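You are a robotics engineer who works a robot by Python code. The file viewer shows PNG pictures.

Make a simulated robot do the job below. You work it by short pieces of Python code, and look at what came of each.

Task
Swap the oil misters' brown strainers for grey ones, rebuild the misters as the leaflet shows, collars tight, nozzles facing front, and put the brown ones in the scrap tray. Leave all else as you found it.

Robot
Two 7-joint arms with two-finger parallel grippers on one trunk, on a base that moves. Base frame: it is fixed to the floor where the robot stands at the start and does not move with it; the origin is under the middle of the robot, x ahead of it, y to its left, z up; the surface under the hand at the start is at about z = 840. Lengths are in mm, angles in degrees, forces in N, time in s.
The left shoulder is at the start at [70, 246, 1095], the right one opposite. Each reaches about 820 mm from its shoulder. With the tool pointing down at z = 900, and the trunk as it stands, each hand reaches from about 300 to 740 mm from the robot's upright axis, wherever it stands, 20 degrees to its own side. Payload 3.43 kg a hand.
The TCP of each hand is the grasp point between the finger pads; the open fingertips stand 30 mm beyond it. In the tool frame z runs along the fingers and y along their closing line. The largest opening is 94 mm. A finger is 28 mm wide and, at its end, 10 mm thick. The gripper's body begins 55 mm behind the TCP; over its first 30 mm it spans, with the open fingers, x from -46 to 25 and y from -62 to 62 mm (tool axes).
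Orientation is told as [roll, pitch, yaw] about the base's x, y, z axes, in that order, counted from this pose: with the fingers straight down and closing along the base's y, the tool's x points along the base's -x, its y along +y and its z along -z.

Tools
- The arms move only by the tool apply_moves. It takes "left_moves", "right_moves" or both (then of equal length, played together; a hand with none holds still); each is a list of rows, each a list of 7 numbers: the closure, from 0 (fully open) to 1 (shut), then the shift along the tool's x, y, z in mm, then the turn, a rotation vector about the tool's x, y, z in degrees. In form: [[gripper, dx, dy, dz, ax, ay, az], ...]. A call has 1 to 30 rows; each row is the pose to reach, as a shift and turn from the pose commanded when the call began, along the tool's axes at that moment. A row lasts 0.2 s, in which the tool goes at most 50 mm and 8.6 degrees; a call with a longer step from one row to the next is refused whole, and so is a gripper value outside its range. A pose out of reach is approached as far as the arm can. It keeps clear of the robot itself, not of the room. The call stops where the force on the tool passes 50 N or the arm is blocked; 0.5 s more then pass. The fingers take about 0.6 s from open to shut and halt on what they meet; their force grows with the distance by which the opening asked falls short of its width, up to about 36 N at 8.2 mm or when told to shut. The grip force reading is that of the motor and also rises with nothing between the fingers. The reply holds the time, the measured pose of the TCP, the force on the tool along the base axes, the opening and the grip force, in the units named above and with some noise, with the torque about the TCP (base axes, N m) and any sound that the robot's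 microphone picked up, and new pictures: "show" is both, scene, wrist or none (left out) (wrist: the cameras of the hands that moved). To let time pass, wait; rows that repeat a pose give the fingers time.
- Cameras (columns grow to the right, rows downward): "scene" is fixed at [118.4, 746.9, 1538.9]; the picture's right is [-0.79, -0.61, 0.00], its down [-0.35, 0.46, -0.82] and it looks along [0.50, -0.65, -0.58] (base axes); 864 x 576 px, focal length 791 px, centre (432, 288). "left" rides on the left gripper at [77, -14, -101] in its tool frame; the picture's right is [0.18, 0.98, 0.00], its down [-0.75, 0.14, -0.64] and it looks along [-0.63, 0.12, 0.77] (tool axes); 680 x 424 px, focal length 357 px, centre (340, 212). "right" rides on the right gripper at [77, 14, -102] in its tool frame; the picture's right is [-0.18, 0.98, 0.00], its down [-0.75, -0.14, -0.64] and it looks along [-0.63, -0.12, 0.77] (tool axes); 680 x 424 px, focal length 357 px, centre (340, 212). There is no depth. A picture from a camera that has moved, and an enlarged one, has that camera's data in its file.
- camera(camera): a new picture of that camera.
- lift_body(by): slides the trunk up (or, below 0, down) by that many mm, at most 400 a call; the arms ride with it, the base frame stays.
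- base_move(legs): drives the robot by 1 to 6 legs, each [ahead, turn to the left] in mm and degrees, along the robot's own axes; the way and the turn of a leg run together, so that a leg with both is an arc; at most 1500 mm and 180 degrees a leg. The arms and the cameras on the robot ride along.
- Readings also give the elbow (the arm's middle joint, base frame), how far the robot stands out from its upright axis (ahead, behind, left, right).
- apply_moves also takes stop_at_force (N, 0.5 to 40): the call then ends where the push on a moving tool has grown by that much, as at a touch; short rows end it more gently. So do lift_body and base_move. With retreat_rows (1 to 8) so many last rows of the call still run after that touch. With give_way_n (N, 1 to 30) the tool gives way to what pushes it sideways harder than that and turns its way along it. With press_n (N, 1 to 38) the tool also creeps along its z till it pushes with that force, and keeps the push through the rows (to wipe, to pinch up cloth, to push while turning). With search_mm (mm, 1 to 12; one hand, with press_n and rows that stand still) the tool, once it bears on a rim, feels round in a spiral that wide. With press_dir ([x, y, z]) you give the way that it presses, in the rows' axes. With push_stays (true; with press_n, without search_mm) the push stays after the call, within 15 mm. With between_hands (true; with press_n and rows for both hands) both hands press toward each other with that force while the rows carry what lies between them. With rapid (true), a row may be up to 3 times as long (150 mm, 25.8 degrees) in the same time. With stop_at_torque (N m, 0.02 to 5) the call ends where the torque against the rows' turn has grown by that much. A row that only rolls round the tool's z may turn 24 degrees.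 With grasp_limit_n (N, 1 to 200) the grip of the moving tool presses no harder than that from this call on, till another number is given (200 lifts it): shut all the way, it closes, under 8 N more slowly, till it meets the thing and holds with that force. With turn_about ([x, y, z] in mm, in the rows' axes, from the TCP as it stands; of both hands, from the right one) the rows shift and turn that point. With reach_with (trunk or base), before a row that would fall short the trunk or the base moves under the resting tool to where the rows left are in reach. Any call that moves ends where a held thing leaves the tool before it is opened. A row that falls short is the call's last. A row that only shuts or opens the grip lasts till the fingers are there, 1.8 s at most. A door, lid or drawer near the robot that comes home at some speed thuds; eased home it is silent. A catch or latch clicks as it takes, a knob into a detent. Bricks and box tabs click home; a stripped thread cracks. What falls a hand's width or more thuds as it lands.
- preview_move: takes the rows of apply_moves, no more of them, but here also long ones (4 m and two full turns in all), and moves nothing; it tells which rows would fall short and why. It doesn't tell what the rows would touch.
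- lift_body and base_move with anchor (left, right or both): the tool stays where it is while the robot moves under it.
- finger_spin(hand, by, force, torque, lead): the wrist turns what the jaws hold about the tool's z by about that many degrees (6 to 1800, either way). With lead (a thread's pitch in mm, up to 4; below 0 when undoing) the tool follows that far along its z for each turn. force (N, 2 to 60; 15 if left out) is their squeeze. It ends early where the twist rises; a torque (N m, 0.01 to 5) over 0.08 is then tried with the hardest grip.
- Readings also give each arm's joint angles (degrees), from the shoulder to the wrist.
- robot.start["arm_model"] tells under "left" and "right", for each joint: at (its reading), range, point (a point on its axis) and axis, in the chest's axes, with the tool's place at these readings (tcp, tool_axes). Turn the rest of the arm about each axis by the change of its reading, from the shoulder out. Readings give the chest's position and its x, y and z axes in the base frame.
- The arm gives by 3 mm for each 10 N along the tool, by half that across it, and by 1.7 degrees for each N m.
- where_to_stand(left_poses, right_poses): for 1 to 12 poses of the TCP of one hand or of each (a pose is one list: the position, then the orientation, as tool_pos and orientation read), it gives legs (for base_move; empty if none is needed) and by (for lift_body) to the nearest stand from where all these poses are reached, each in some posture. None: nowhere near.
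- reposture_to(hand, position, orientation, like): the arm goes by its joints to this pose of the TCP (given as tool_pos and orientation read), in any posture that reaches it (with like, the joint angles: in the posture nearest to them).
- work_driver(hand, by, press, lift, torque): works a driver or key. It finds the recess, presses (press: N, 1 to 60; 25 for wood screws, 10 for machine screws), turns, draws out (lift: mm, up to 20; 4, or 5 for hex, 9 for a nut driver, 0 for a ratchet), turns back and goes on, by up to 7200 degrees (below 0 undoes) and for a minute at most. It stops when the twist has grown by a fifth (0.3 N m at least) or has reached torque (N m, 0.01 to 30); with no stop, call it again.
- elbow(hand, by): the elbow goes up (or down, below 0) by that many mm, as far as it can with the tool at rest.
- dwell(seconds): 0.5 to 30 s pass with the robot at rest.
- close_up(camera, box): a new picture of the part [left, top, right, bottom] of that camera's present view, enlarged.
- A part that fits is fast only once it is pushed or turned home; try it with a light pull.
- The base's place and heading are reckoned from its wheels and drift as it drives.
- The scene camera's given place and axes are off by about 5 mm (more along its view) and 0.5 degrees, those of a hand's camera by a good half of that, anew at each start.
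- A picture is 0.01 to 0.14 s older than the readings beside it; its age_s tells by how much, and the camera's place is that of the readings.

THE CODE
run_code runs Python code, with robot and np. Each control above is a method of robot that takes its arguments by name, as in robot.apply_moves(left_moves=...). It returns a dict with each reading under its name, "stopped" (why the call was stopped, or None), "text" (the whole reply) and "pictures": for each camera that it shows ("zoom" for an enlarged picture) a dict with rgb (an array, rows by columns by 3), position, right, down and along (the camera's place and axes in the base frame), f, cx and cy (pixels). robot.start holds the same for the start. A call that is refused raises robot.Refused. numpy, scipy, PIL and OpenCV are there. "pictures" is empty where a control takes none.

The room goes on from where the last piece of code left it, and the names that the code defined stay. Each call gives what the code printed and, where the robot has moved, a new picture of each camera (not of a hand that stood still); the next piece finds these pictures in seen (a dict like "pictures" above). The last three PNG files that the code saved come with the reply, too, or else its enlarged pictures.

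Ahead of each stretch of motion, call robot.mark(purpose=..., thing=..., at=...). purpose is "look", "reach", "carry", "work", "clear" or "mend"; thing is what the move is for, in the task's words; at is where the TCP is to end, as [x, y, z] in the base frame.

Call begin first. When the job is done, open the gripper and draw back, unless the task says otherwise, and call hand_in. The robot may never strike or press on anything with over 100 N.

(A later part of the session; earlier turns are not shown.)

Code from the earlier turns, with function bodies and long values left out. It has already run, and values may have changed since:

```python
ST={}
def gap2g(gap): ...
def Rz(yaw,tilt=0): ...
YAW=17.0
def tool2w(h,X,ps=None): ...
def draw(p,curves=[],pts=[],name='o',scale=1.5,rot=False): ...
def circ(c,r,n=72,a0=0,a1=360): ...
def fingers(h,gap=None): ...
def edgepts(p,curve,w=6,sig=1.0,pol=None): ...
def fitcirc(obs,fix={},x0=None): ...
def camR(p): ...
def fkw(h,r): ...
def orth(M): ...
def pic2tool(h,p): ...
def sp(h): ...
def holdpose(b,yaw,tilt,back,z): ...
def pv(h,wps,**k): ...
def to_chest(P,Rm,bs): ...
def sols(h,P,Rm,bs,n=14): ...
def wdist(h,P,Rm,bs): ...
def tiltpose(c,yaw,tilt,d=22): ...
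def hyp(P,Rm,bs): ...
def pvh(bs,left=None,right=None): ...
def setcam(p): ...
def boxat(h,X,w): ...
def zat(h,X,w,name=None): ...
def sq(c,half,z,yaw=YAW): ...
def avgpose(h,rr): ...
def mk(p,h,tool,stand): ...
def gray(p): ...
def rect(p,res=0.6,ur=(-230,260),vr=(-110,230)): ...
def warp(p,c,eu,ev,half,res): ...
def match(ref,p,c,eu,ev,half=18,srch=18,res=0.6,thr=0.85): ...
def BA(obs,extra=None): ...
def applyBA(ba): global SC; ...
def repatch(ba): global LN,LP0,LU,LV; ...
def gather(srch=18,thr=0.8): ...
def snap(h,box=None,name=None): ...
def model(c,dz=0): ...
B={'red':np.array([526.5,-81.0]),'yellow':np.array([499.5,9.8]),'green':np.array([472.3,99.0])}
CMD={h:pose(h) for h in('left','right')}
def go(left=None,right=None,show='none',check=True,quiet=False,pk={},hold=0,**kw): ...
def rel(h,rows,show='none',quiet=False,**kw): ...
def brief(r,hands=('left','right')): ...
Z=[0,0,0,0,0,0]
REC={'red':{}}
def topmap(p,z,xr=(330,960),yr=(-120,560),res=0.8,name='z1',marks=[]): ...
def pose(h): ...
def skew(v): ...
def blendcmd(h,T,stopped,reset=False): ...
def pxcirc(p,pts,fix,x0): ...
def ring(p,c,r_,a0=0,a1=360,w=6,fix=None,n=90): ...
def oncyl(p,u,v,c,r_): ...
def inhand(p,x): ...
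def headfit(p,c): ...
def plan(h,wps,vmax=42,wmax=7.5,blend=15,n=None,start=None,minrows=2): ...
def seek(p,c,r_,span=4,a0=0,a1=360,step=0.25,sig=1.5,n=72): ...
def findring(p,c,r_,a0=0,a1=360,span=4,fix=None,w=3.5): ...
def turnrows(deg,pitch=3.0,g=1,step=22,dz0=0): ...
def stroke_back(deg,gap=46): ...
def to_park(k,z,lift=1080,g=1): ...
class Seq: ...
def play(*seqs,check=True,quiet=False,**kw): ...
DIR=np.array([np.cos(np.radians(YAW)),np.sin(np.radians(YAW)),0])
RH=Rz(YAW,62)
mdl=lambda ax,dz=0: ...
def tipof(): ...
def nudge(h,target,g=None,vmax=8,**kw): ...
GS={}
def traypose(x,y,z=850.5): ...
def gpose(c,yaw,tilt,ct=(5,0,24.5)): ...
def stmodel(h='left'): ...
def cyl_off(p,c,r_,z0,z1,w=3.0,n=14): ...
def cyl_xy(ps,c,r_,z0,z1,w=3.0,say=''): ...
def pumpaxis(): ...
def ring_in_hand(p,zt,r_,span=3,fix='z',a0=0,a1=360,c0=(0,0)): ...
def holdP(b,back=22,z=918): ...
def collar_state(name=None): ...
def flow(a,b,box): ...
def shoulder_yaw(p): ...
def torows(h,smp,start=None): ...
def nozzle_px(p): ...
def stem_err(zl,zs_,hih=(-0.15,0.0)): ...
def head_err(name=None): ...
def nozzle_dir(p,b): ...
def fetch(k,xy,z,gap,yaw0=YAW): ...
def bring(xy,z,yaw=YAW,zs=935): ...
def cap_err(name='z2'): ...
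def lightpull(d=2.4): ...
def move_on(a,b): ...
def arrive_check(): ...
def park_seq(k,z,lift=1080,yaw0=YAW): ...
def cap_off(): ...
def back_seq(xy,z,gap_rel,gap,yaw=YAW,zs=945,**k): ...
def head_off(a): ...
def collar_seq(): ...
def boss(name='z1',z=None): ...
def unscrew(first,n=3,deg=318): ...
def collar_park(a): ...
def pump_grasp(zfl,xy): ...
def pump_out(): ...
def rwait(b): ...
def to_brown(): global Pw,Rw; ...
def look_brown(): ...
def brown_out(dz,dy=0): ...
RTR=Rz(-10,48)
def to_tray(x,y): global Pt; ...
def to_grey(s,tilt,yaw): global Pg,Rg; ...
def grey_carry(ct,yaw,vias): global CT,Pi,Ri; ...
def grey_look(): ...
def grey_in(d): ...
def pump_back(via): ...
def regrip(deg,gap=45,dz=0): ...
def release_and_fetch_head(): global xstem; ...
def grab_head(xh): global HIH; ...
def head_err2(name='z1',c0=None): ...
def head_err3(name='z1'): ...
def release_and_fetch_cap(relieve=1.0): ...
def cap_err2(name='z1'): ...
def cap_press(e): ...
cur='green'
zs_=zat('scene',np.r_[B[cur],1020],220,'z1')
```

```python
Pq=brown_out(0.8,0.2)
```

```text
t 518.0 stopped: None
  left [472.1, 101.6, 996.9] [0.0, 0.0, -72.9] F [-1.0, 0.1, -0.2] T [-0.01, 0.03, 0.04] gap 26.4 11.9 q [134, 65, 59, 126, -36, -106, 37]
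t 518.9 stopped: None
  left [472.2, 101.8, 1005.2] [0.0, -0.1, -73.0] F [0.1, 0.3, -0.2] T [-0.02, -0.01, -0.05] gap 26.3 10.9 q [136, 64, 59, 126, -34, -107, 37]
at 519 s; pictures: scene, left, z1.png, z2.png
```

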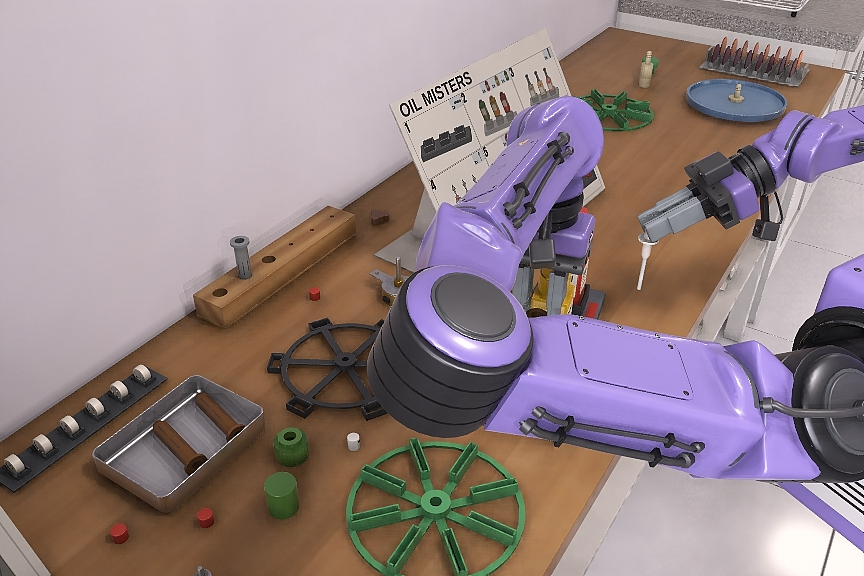

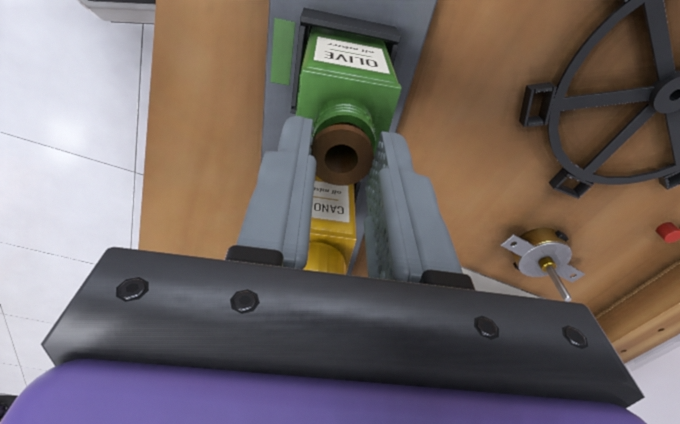

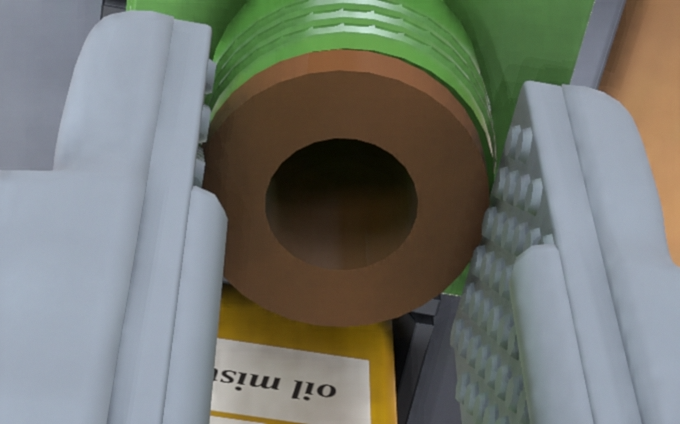

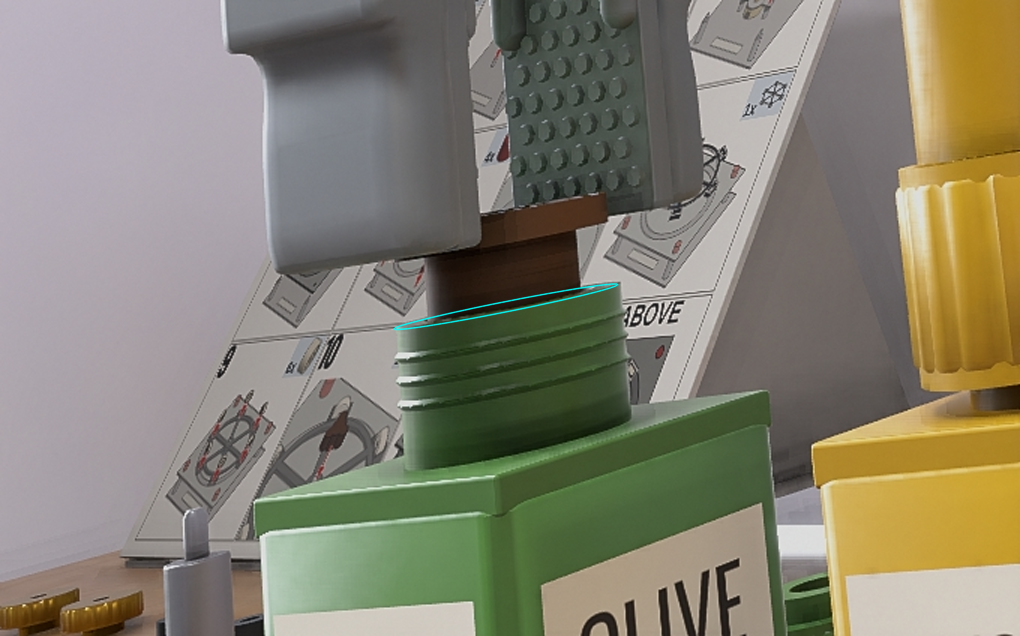

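```python
zs_=zat('scene',np.array([742,413,850.]),230)
def stlines(P,Rm,zt=26.5):
    out=[]
    a=np.radians(np.linspace(0,360,37))
    for z,r_ in((0,13.5),(3.8,13.5),(3.8,9.3),(92,9.3)):
        out.append(P+np.stack([r_*np.cos(a),r_*np.sin(a),0*a+zt+z],1)@Rm.T)
    return out
cs=[]
for (x,y) in((777,445),):
    P=traypose(x,y);print(P,P+RTR@[0,0,26.5],P+RTR@[0,0,118.5]);cs+=stlines(P,RTR)
    for sg in(-1,1): cs.append(P+np.array([[-14,sg*19,-10],[-14,sg*19,30],[14,sg*19,30],[14,sg*19,-10],[14,sg*29,-10],[14,sg*29,30],[-14,sg*29,30],[-14,sg*29,-10]])@RTR.T)
draw(zs_,cs,name='z1')
```

```text
[689.25 460.47 929.38] [708.64 457.05 911.65] [775.98 445.18 850.09]
at 519 s; pictures: z1.png
```

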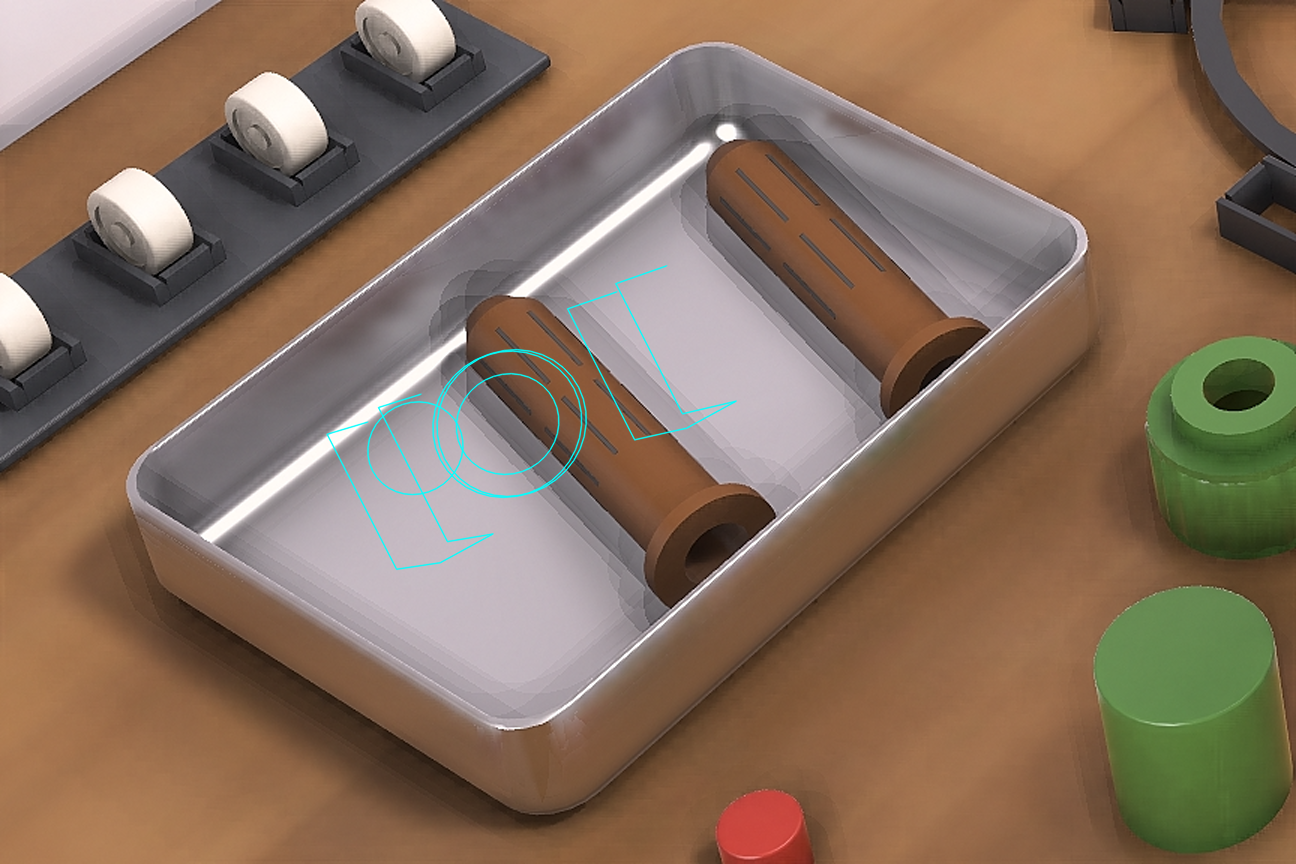

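```python
to_tray(777,447)
zs_=zat('scene',np.array([742,413,870.]),260,'z1');zl=snap('left',None,'z3')
```

```text
t 524.1 stopped: None
  left [687.2, 463.7, 928.9] [0.2, -48.1, -10.1] F [0.5, -0.9, 0.6] T [-0.06, -0.04, -0.03] gap 26.3 11.8 q [142, 115, 50, 96, -89, -62, 12]
  elbows [215.9, 496.9, 1003.0] [87.8, -514.7, 1129.7]
at 524 s; pictures: scene, left, z2.png, z1.png, z3.png
```

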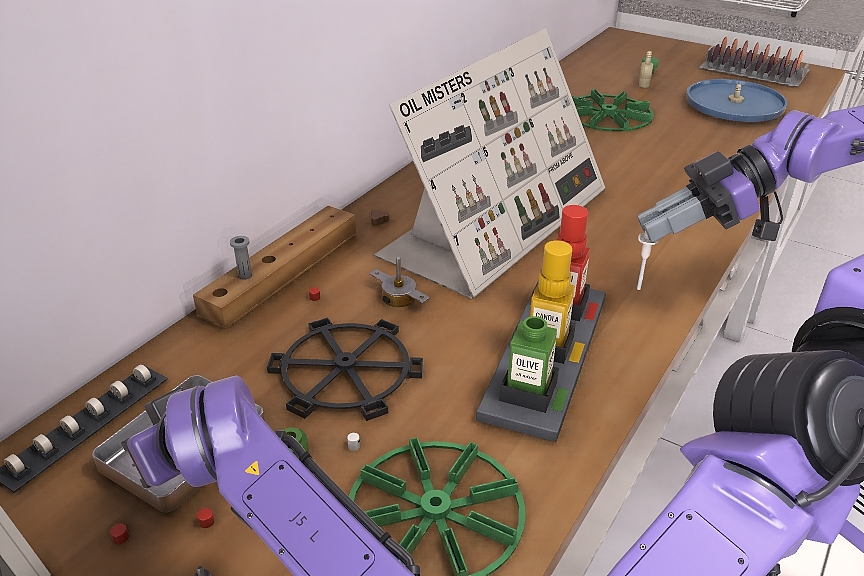

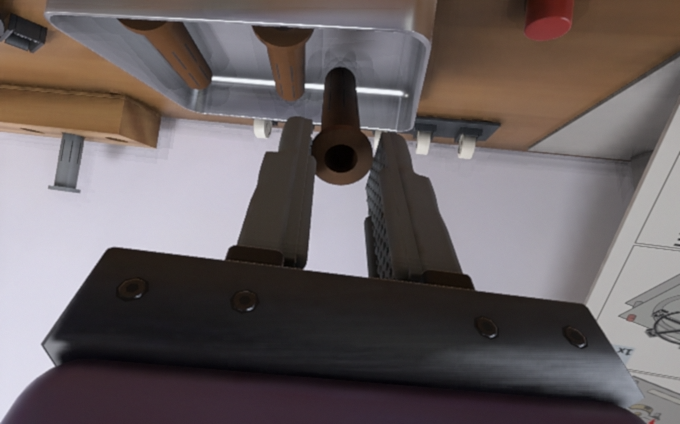

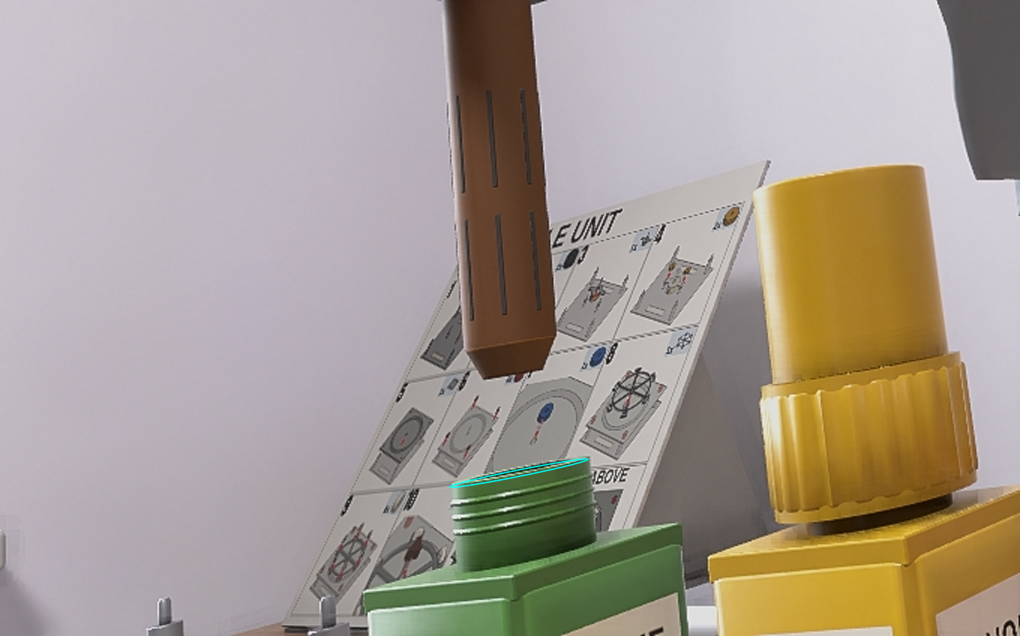

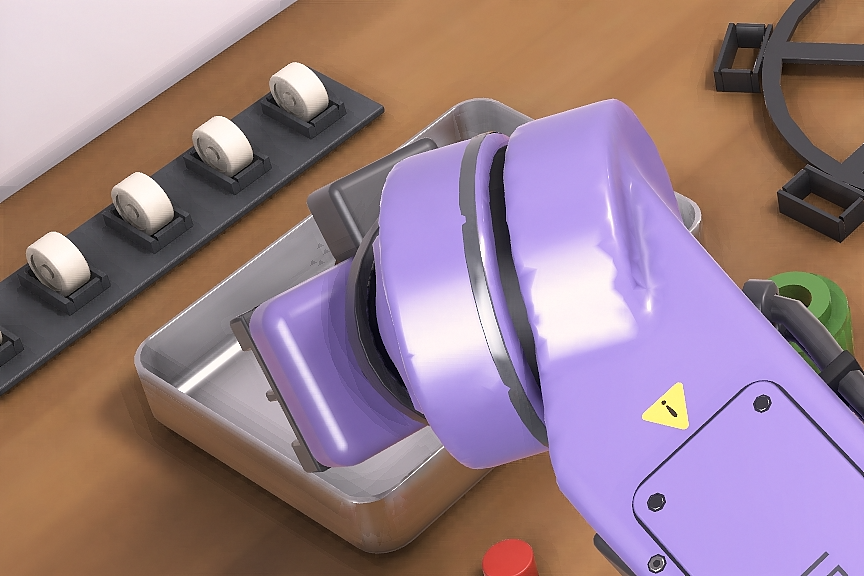

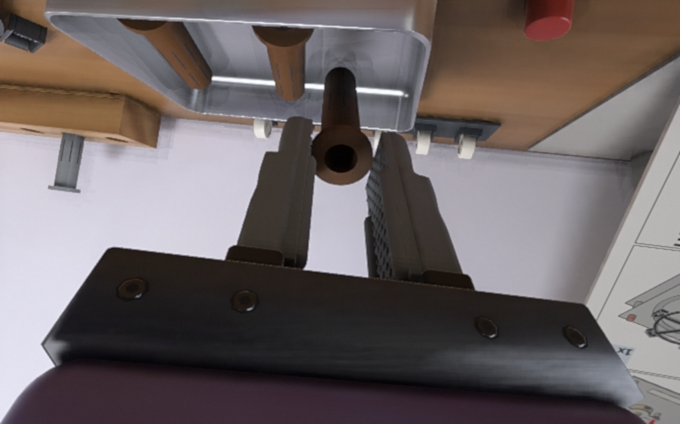

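```python
zs_=zat('scene',np.r_[B[cur],962],100);zr=zat('right',np.r_[B[cur],962],114)
NK=cyl_xy([zs_,zr],B[cur],13.7,951,955,say='neck');
xn,m,e=findring(zs_,np.r_[B[cur],966.7],13.7,span=2,w=2);print(xn,m);draw(zs_,[circ(xn[:3],xn[3])],name='z3',scale=1)
TG=45;ih=to_grey('s2',TG,-3)
zs_=zat('scene',np.array([742,413,850.]),230,'z2')
```

```text
neck [472.18 101.84] offs [ 0.32 -0.04] dr [0.08 0.08]
[472.55 101.22 966.7   13.72] 0.03271186309419072
t 528.0 stopped: None
  left [877.0, 167.8, 981.8] [0.0, -44.9, -3.0] F [0.3, -0.1, -0.3] T [-0.01, -0.03, -0.01] gap 37.1 0.0 q [114, 40, 46, 59, -76, -45, 52]
  elbows [444.7, 308.4, 1173.6] [87.8, -514.7, 1129.7]
  grey [913.99 166.09 939.4    6.88] 0.0025902877708694483 [913.78 167.11 939.39]
t 529.6 stopped: None
  left [899.7, 167.1, 958.6] [0.2, -45.1, -3.2] F [1.4, -0.3, -0.2] T [-0.03, -0.02, 0.01] gap 34.8 0.0 q [107, 35, 49, 47, -71, -43, 45]
  elbows [450.6, 281.7, 1150.9] [87.8, -514.7, 1129.7]
  in hand [ 5.54  1.78 25.5 ] [ 5.21  1.72 25.82]
at 530 s; pictures: scene, left, z3.png, z1.png, z2.png
```

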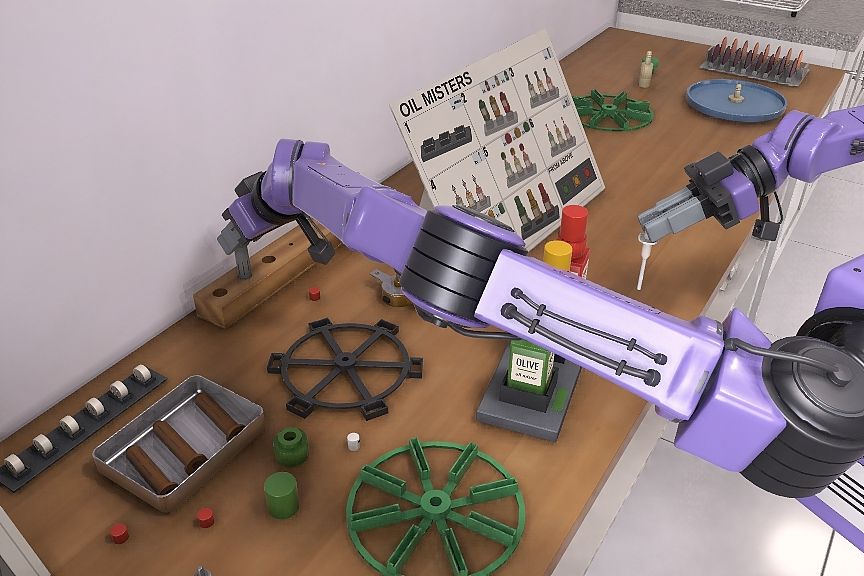

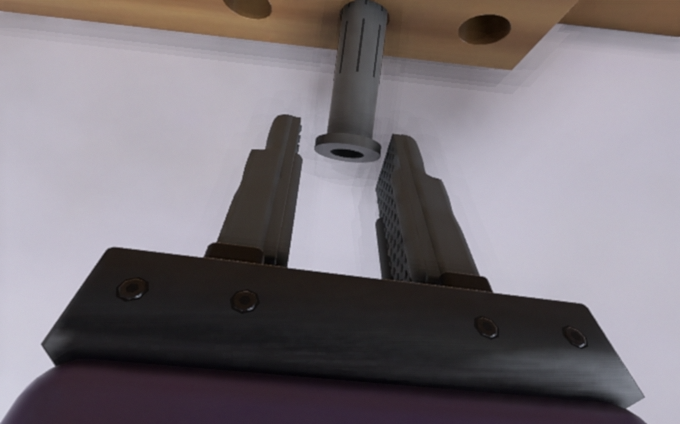

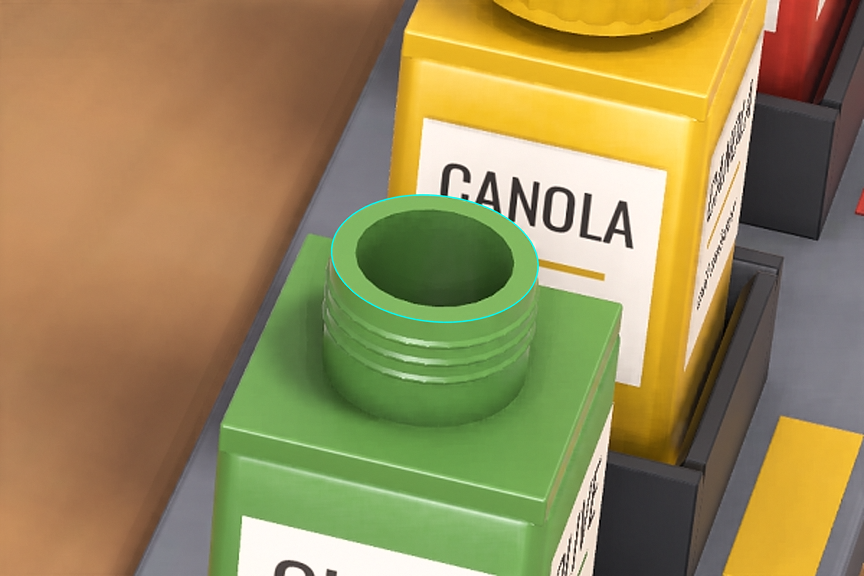

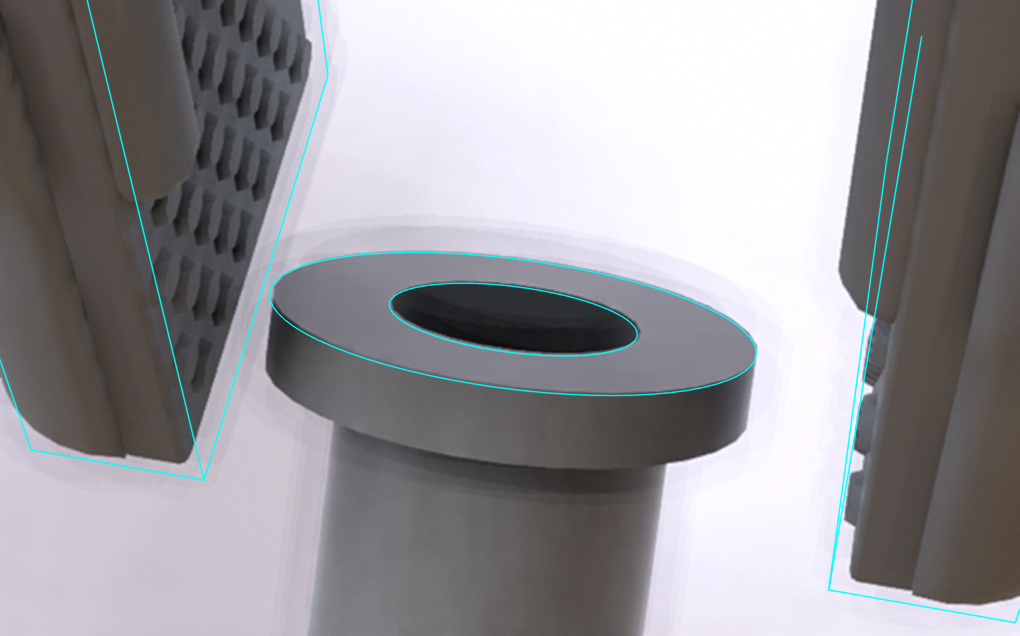

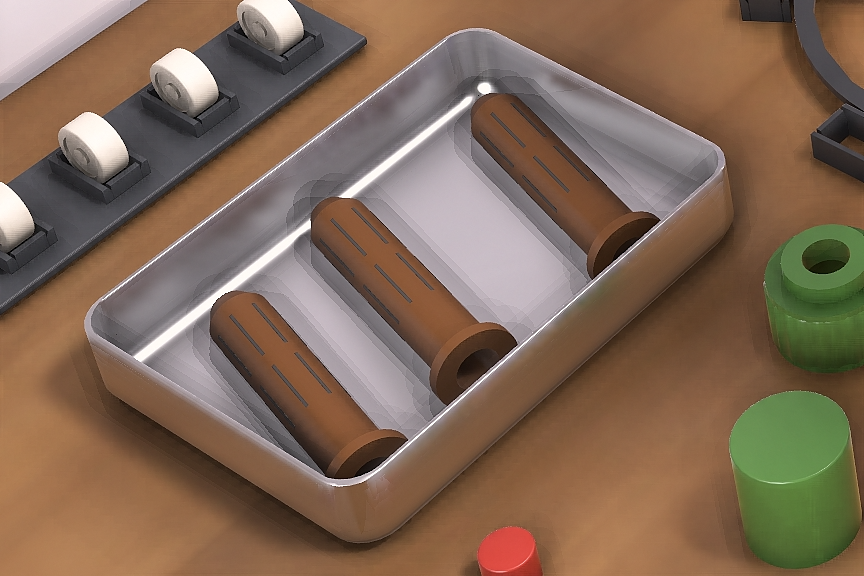

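```python
r=rel('left',[[gap2g(32),0,1.3,0,0,0,0]],quiet=True)
zl=zat('left',GS['s2'],140);x,m,e=findring(zl,GS['s2'],6.9,span=2.5,fix={'z':939.4});ih2=inhand(zl,x[:3]-[0,0,2]);print(ih2,inhand(zl,GS['s2']-[0,0,2]))
ct=np.array([(ih[0]+ih2[0])/2,0,(ih[2]+ih2[2])/2])
vias=[((760,190,1092),-28),((625,175,1118),-62),((525,135,1122),-87)]
Pi_,Ri_=gpose(np.r_[B[cur],966.7+12+90.5],-95,TG,ct);P0,R0g=CMD['left']
Lt=Seq('left').mv((P0+[-25,0,80],R0g,1),*[(np.array(p,float),Rz(y,TG),1) for p,y in vias],(Pi_+[4,3,28],Ri_,1),(Pi_,Ri_,1)).mv((Pi_-[0,0,95],Ri_,1))
print(len(Lt.smp),robot.preview_move(left_moves=torows('left',Lt.smp,CMD['left']))['text'])
```

```text
[ 4.77 -0.06 26.46] [ 5.89  0.3  25.35]
23 every row is in reach
at 530 s; pictures: scene, left, 881_zoom.png
```

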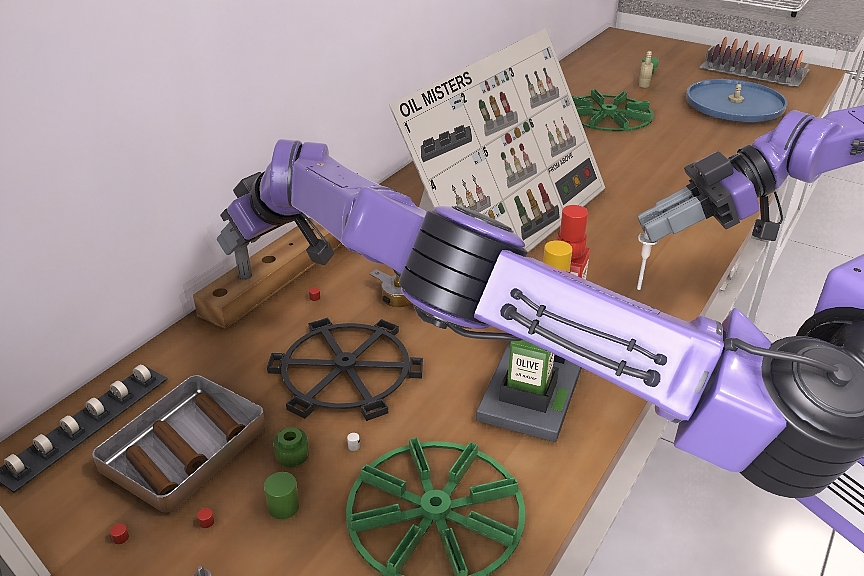

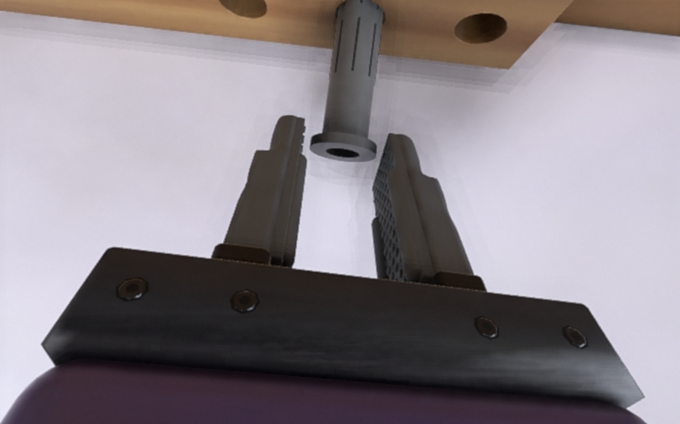

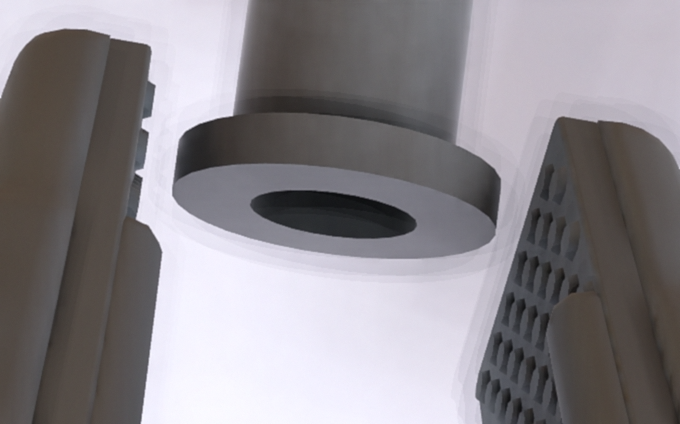

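```python
err=grey_carry([5.4,0,25.7],-95,vias)
```

```text
t 531.3 stopped: None
  left [900.4, 167.5, 959.5] [0.2, -45.1, -3.3] F [-0.4, 0.2, 0.7] T [0.01, 0.02, -0.01] gap 26.0 13.1 q [107, 35, 49, 47, -71, -43, 45]
t 536.5 stopped: None
  left [474.5, 116.0, 1091.0] [0.0, -45.2, -95.1] F [1.2, 0.4, 0.1] T [0.02, -0.03, -0.03] gap 26.0 13.5 q [146, 93, 59, 125, -23, -90, -11]
  elbows [286.8, 490.1, 1098.4] [87.8, -514.7, 1129.7]
  flange [ 472.81  101.9  1069.16] B [472.  101.5]
  right [-0.93  0.38] -0.88 (np.float64(1.1600000000000046), np.float64(0.1200000000000001)) (np.float64(-0.3199999999999976), np.float64(-0.16000000000000014))
  left [1.   0.02] 5.18 (np.float64(-3.0), np.float64(0.0))
  scene [0.88 0.47] -0.4 (np.float64(-0.3799999999999968), np.float64(-0.18000000000000016)) (np.float64(0.12000000000000277), np.float64(0.0))
  err [4.97 9.79]
at 536 s; pictures: scene, left, z1.png, z2.png
```

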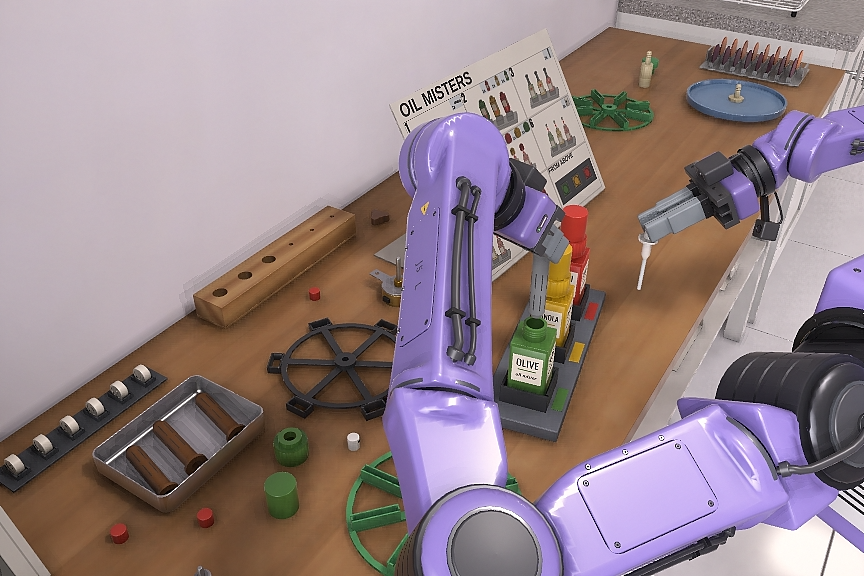

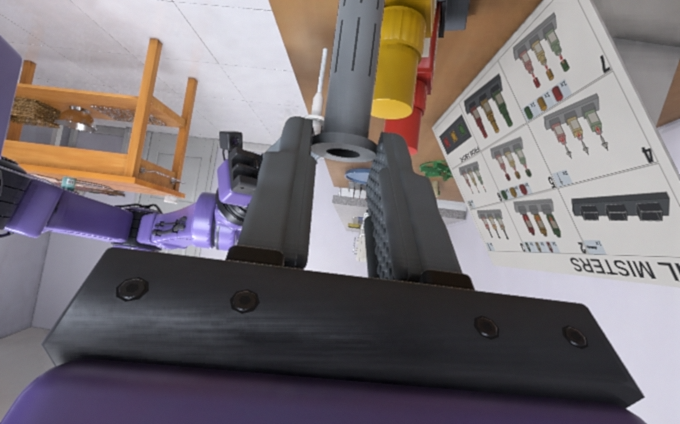

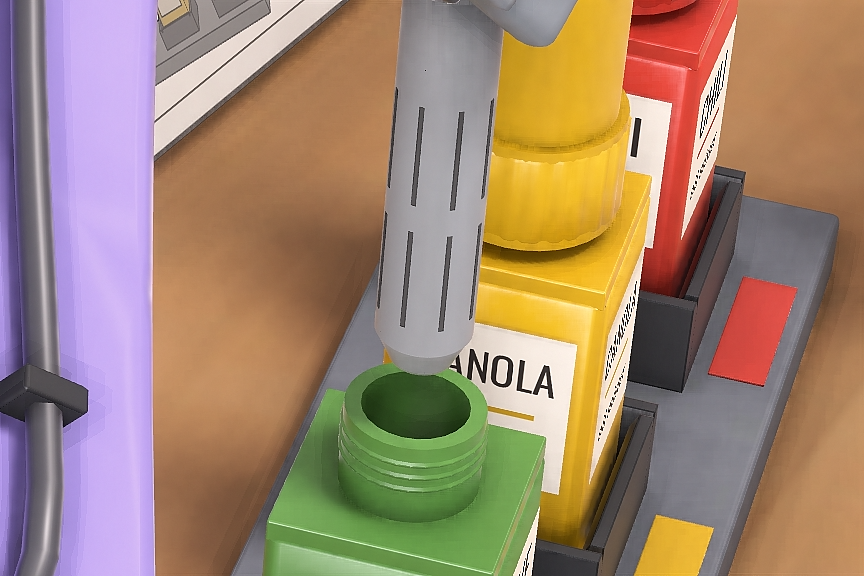

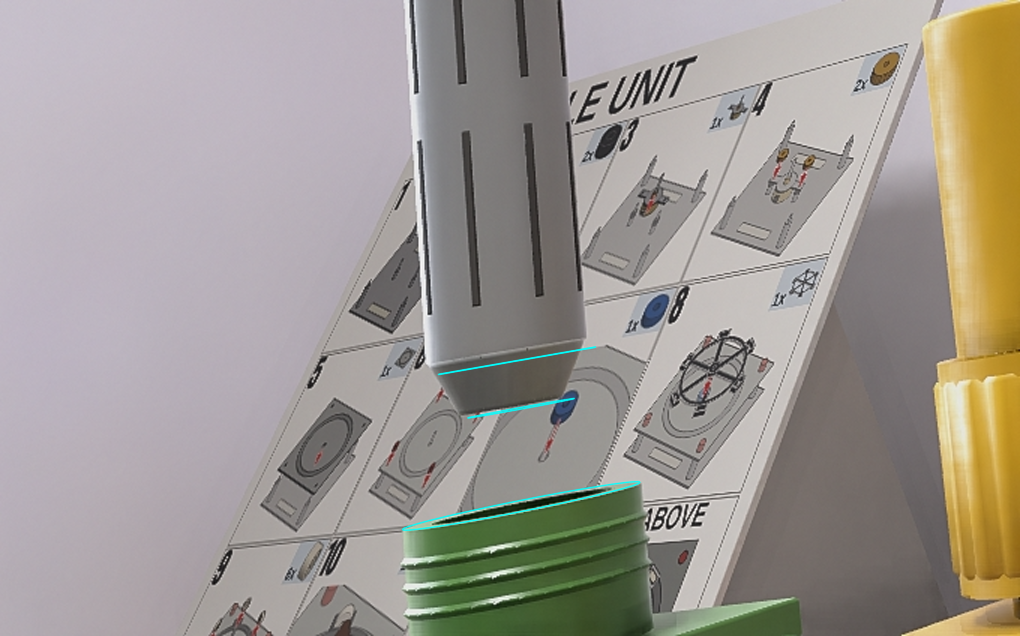

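```python
xyf=grey_in(np.array([0.0,-1.0]))
print(ST['left_tool_pos'])
```

```text
t 541.0 stopped: None
  left [474.1, 114.8, 996.0] [0.0, -45.2, -95.0] F [-0.1, 0.0, 0.2] T [0.01, 0.01, 0.0] gap 26.0 13.9 q [134, 99, 54, 131, -36, -79, -23]
  elbows [267.8, 496.3, 1067.9] [87.8, -514.7, 1129.7]
  flange [473.3  103.04] offs [-0.62  1.32] dr [-0.02 -0.08]
[474.6, 115.1, 995.8]
at 542 s; pictures: scene, left, z1.png, z2.png
```

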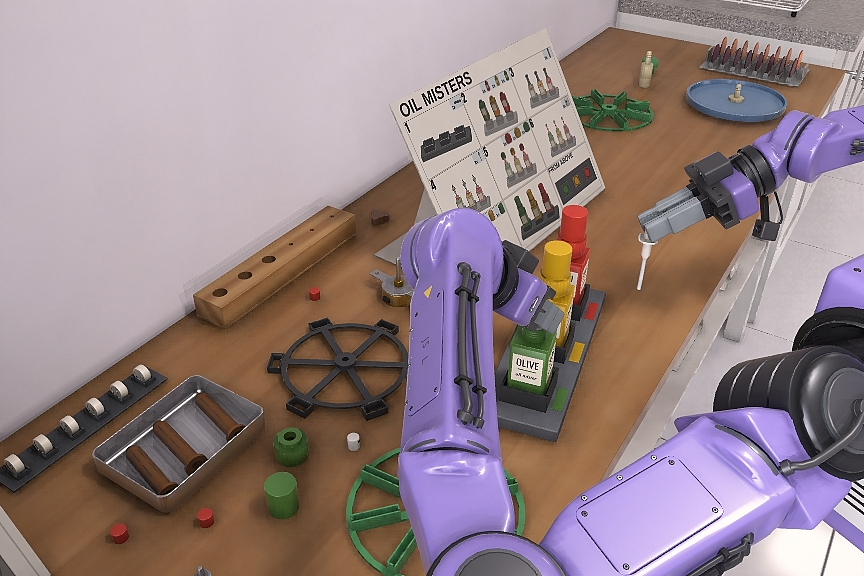

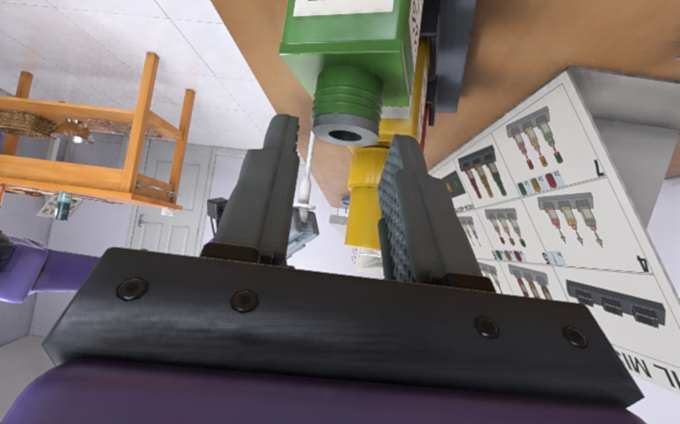

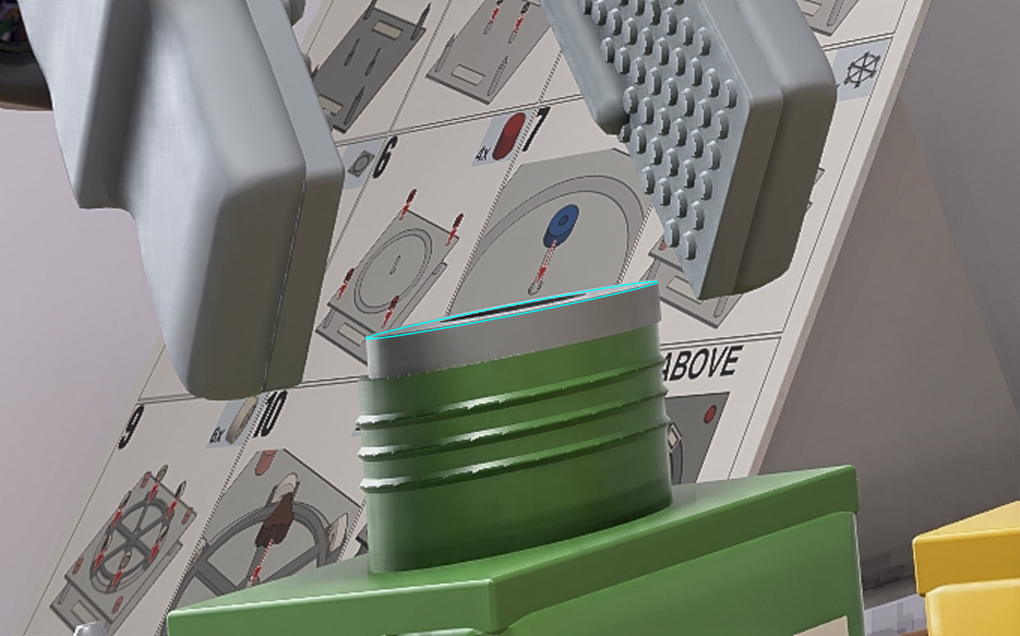

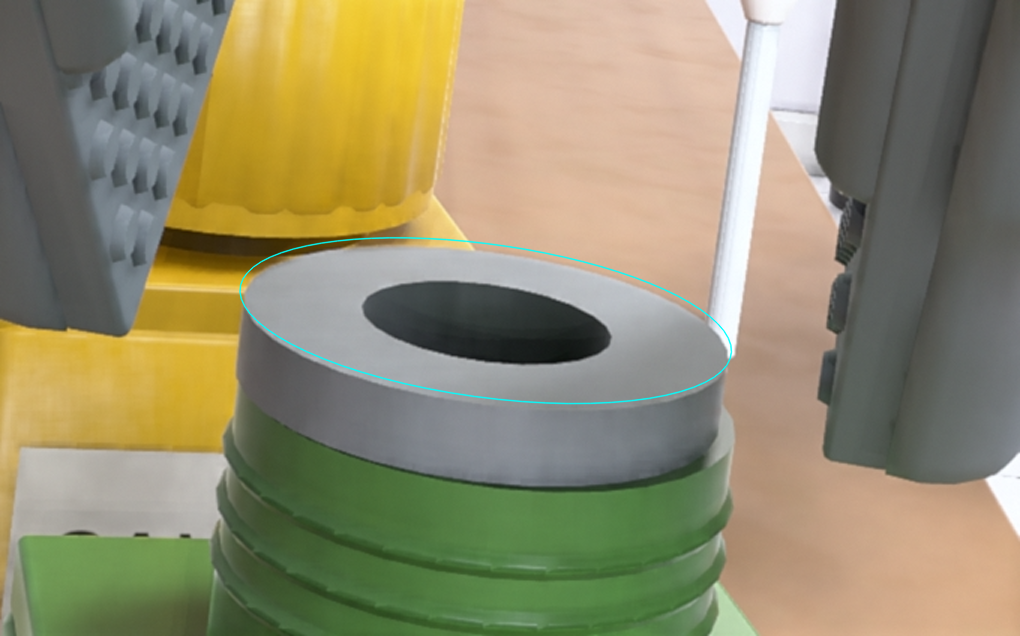

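```python
Pq_,Rq_=REC[cur]['pump'];ax=np.array([472.3,101.7,973.6])
PIH=Rq_.T@(ax-Pq_);PIH[1]=0;PB=(RH@PIH)[:2]@DIR[:2];print(PIH,PB)
B0=B[cur].copy();B[cur]=np.array([472.3,101.6])
xc=pump_back([(np.array([545,215,1092.]),Rz(-50,26),gap2g(45))])
```

```text
[15.19  0.   27.21] 16.889286570933358
t 547.3 stopped: None
  left [639.7, 342.7, 907.5] [0.0, -0.1, 17.1] F [1.3, 0.2, -0.2] T [-0.03, -0.05, -0.01] gap 49.8 0.0 q [124, 82, 52, 91, -53, -104, 77]
  right [457.1, 96.4, 1094.6] [0.2, -62.1, 16.5] F [-0.1, -0.4, -0.7] T [0.02, -0.01, 0.01] gap 11.5 21.9 q [125, -4, 85, 107, -103, -75, 116]
  elbows [328.5, 466.6, 1119.5] [241.7, -276.1, 1258.8]
  pump [ 472.89  101.46 1068.03] scene: tip 1.3339900291258584 0.08000000000000007 body 1.3339900291258584 -0.040000000000000036 neck (np.float64(0.42000000000000304), np.float64(-0.020000000000000018)) | sideways 0.41403887324115585
  collar [641.42 342.72 870.2   13.57] 0.023473695582862497 [-2.12 -0.39 36.95]
at 547 s; pictures: scene, right, left, z1.png, z2.png
```

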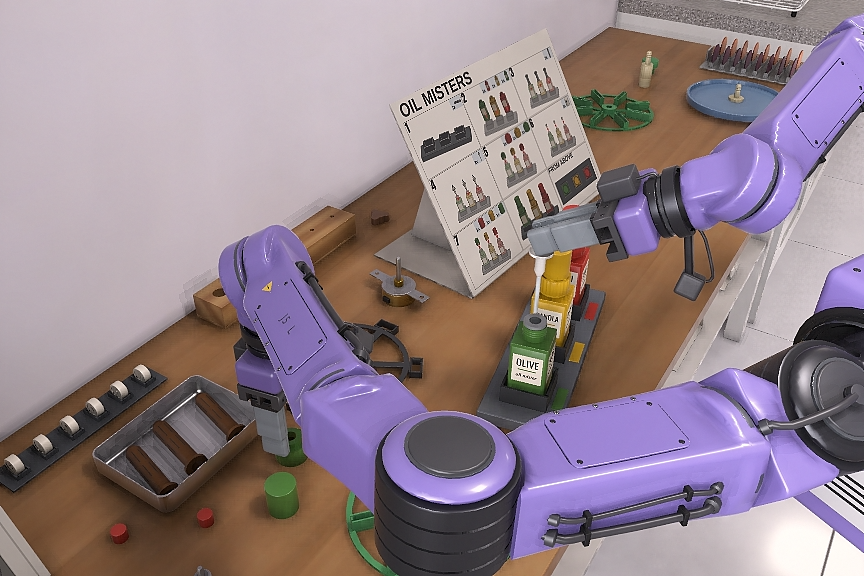

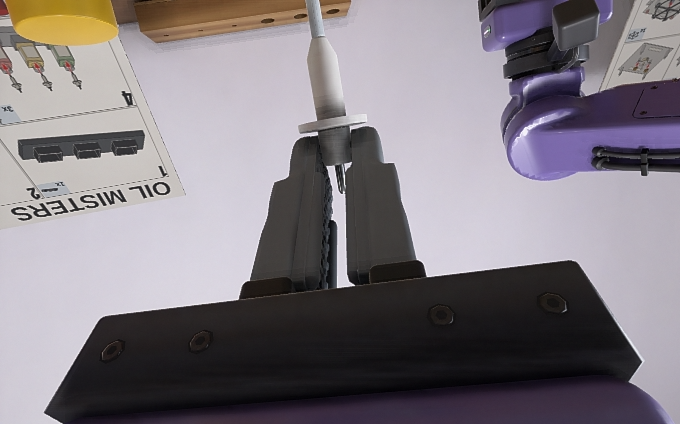

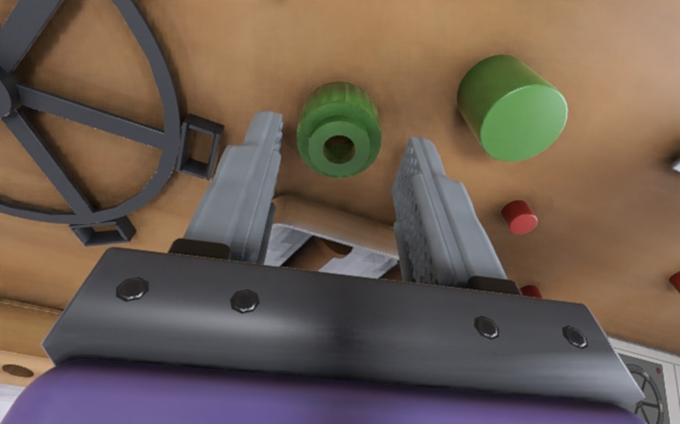

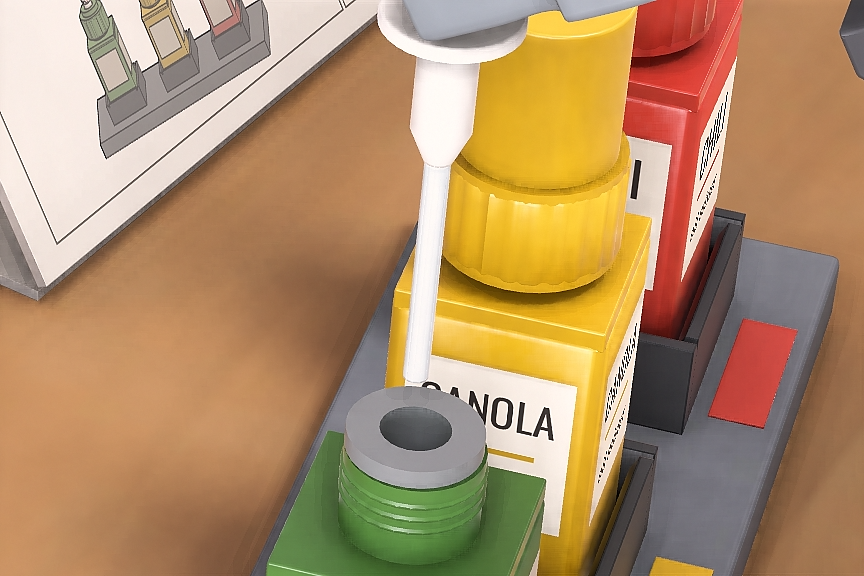

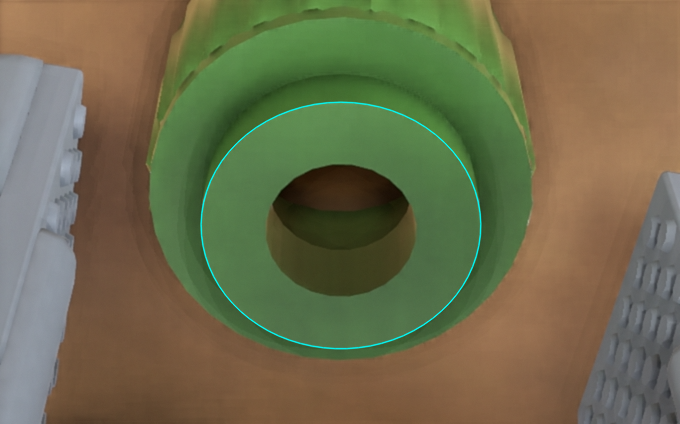

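```python
Pc,Rc=CMD['right'];print(Pc,pose('right')[0],REC[cur]['pump'][0]);d=np.r_[-1.3*DIR[:2],0]
Pe=np.r_[(Pc+d)[:2],999.3]
R=Seq('right').mv((Pc+d+[0,0,-6],Rc,1),(Pe,Rc,1),vmax=10,blend=2)
L=Seq('left').mv((np.r_[xc[:2]+[0.4,-0.3],877.6],Rz(YAW),gap2g(47)),vmax=8)
robot.mark(purpose='carry',thing='green mister pump',at=Pe.tolist())
r=play(L,R,stop_at_force=3.5)
zr=zat('right',np.r_[B[cur],978],150);draw(zr,mdl(B[cur]),name='z1',rot=True)
zs_=zat('scene',np.r_[B[cur],980],144,'z2')
zl=zat('left',np.r_[xc[:2],866],150);x,m,e=findring(zl,np.r_[xc[:2],870.2],13.5);print(x,m,inhand(zl,x));draw(zl,[circ(x[:3],x[3])],name='z3',scale=1)
```

```text
[ 456.3    96.61 1094.06] [ 456.7    96.53 1094.19] [456.07  97.3  999.84]
t 551.8 stopped: None
  left [640.9, 342.9, 878.9] [0.0, 0.0, 17.2] F [-1.0, 1.0, 0.9] T [0.02, 0.01, -0.01] gap 47.0 0.1 q [121, 81, 51, 90, -55, -98, 74]
  right [455.3, 97.3, 1000.5] [0.3, -62.2, 16.6] F [0.5, 0.5, 2.5] T [-0.03, -0.06, 0.01] gap 11.5 22.3 q [119, -8, 75, 110, -116, -75, 128]
  elbows [332.0, 463.7, 1118.9] [266.0, -257.7, 1226.8]
[641.36 342.29 870.2   13.64] 0.01930914916191462 [-0.51 -0.49  8.18]
at 552 s; pictures: scene, right, left, z1.png, z2.png, z3.png
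```

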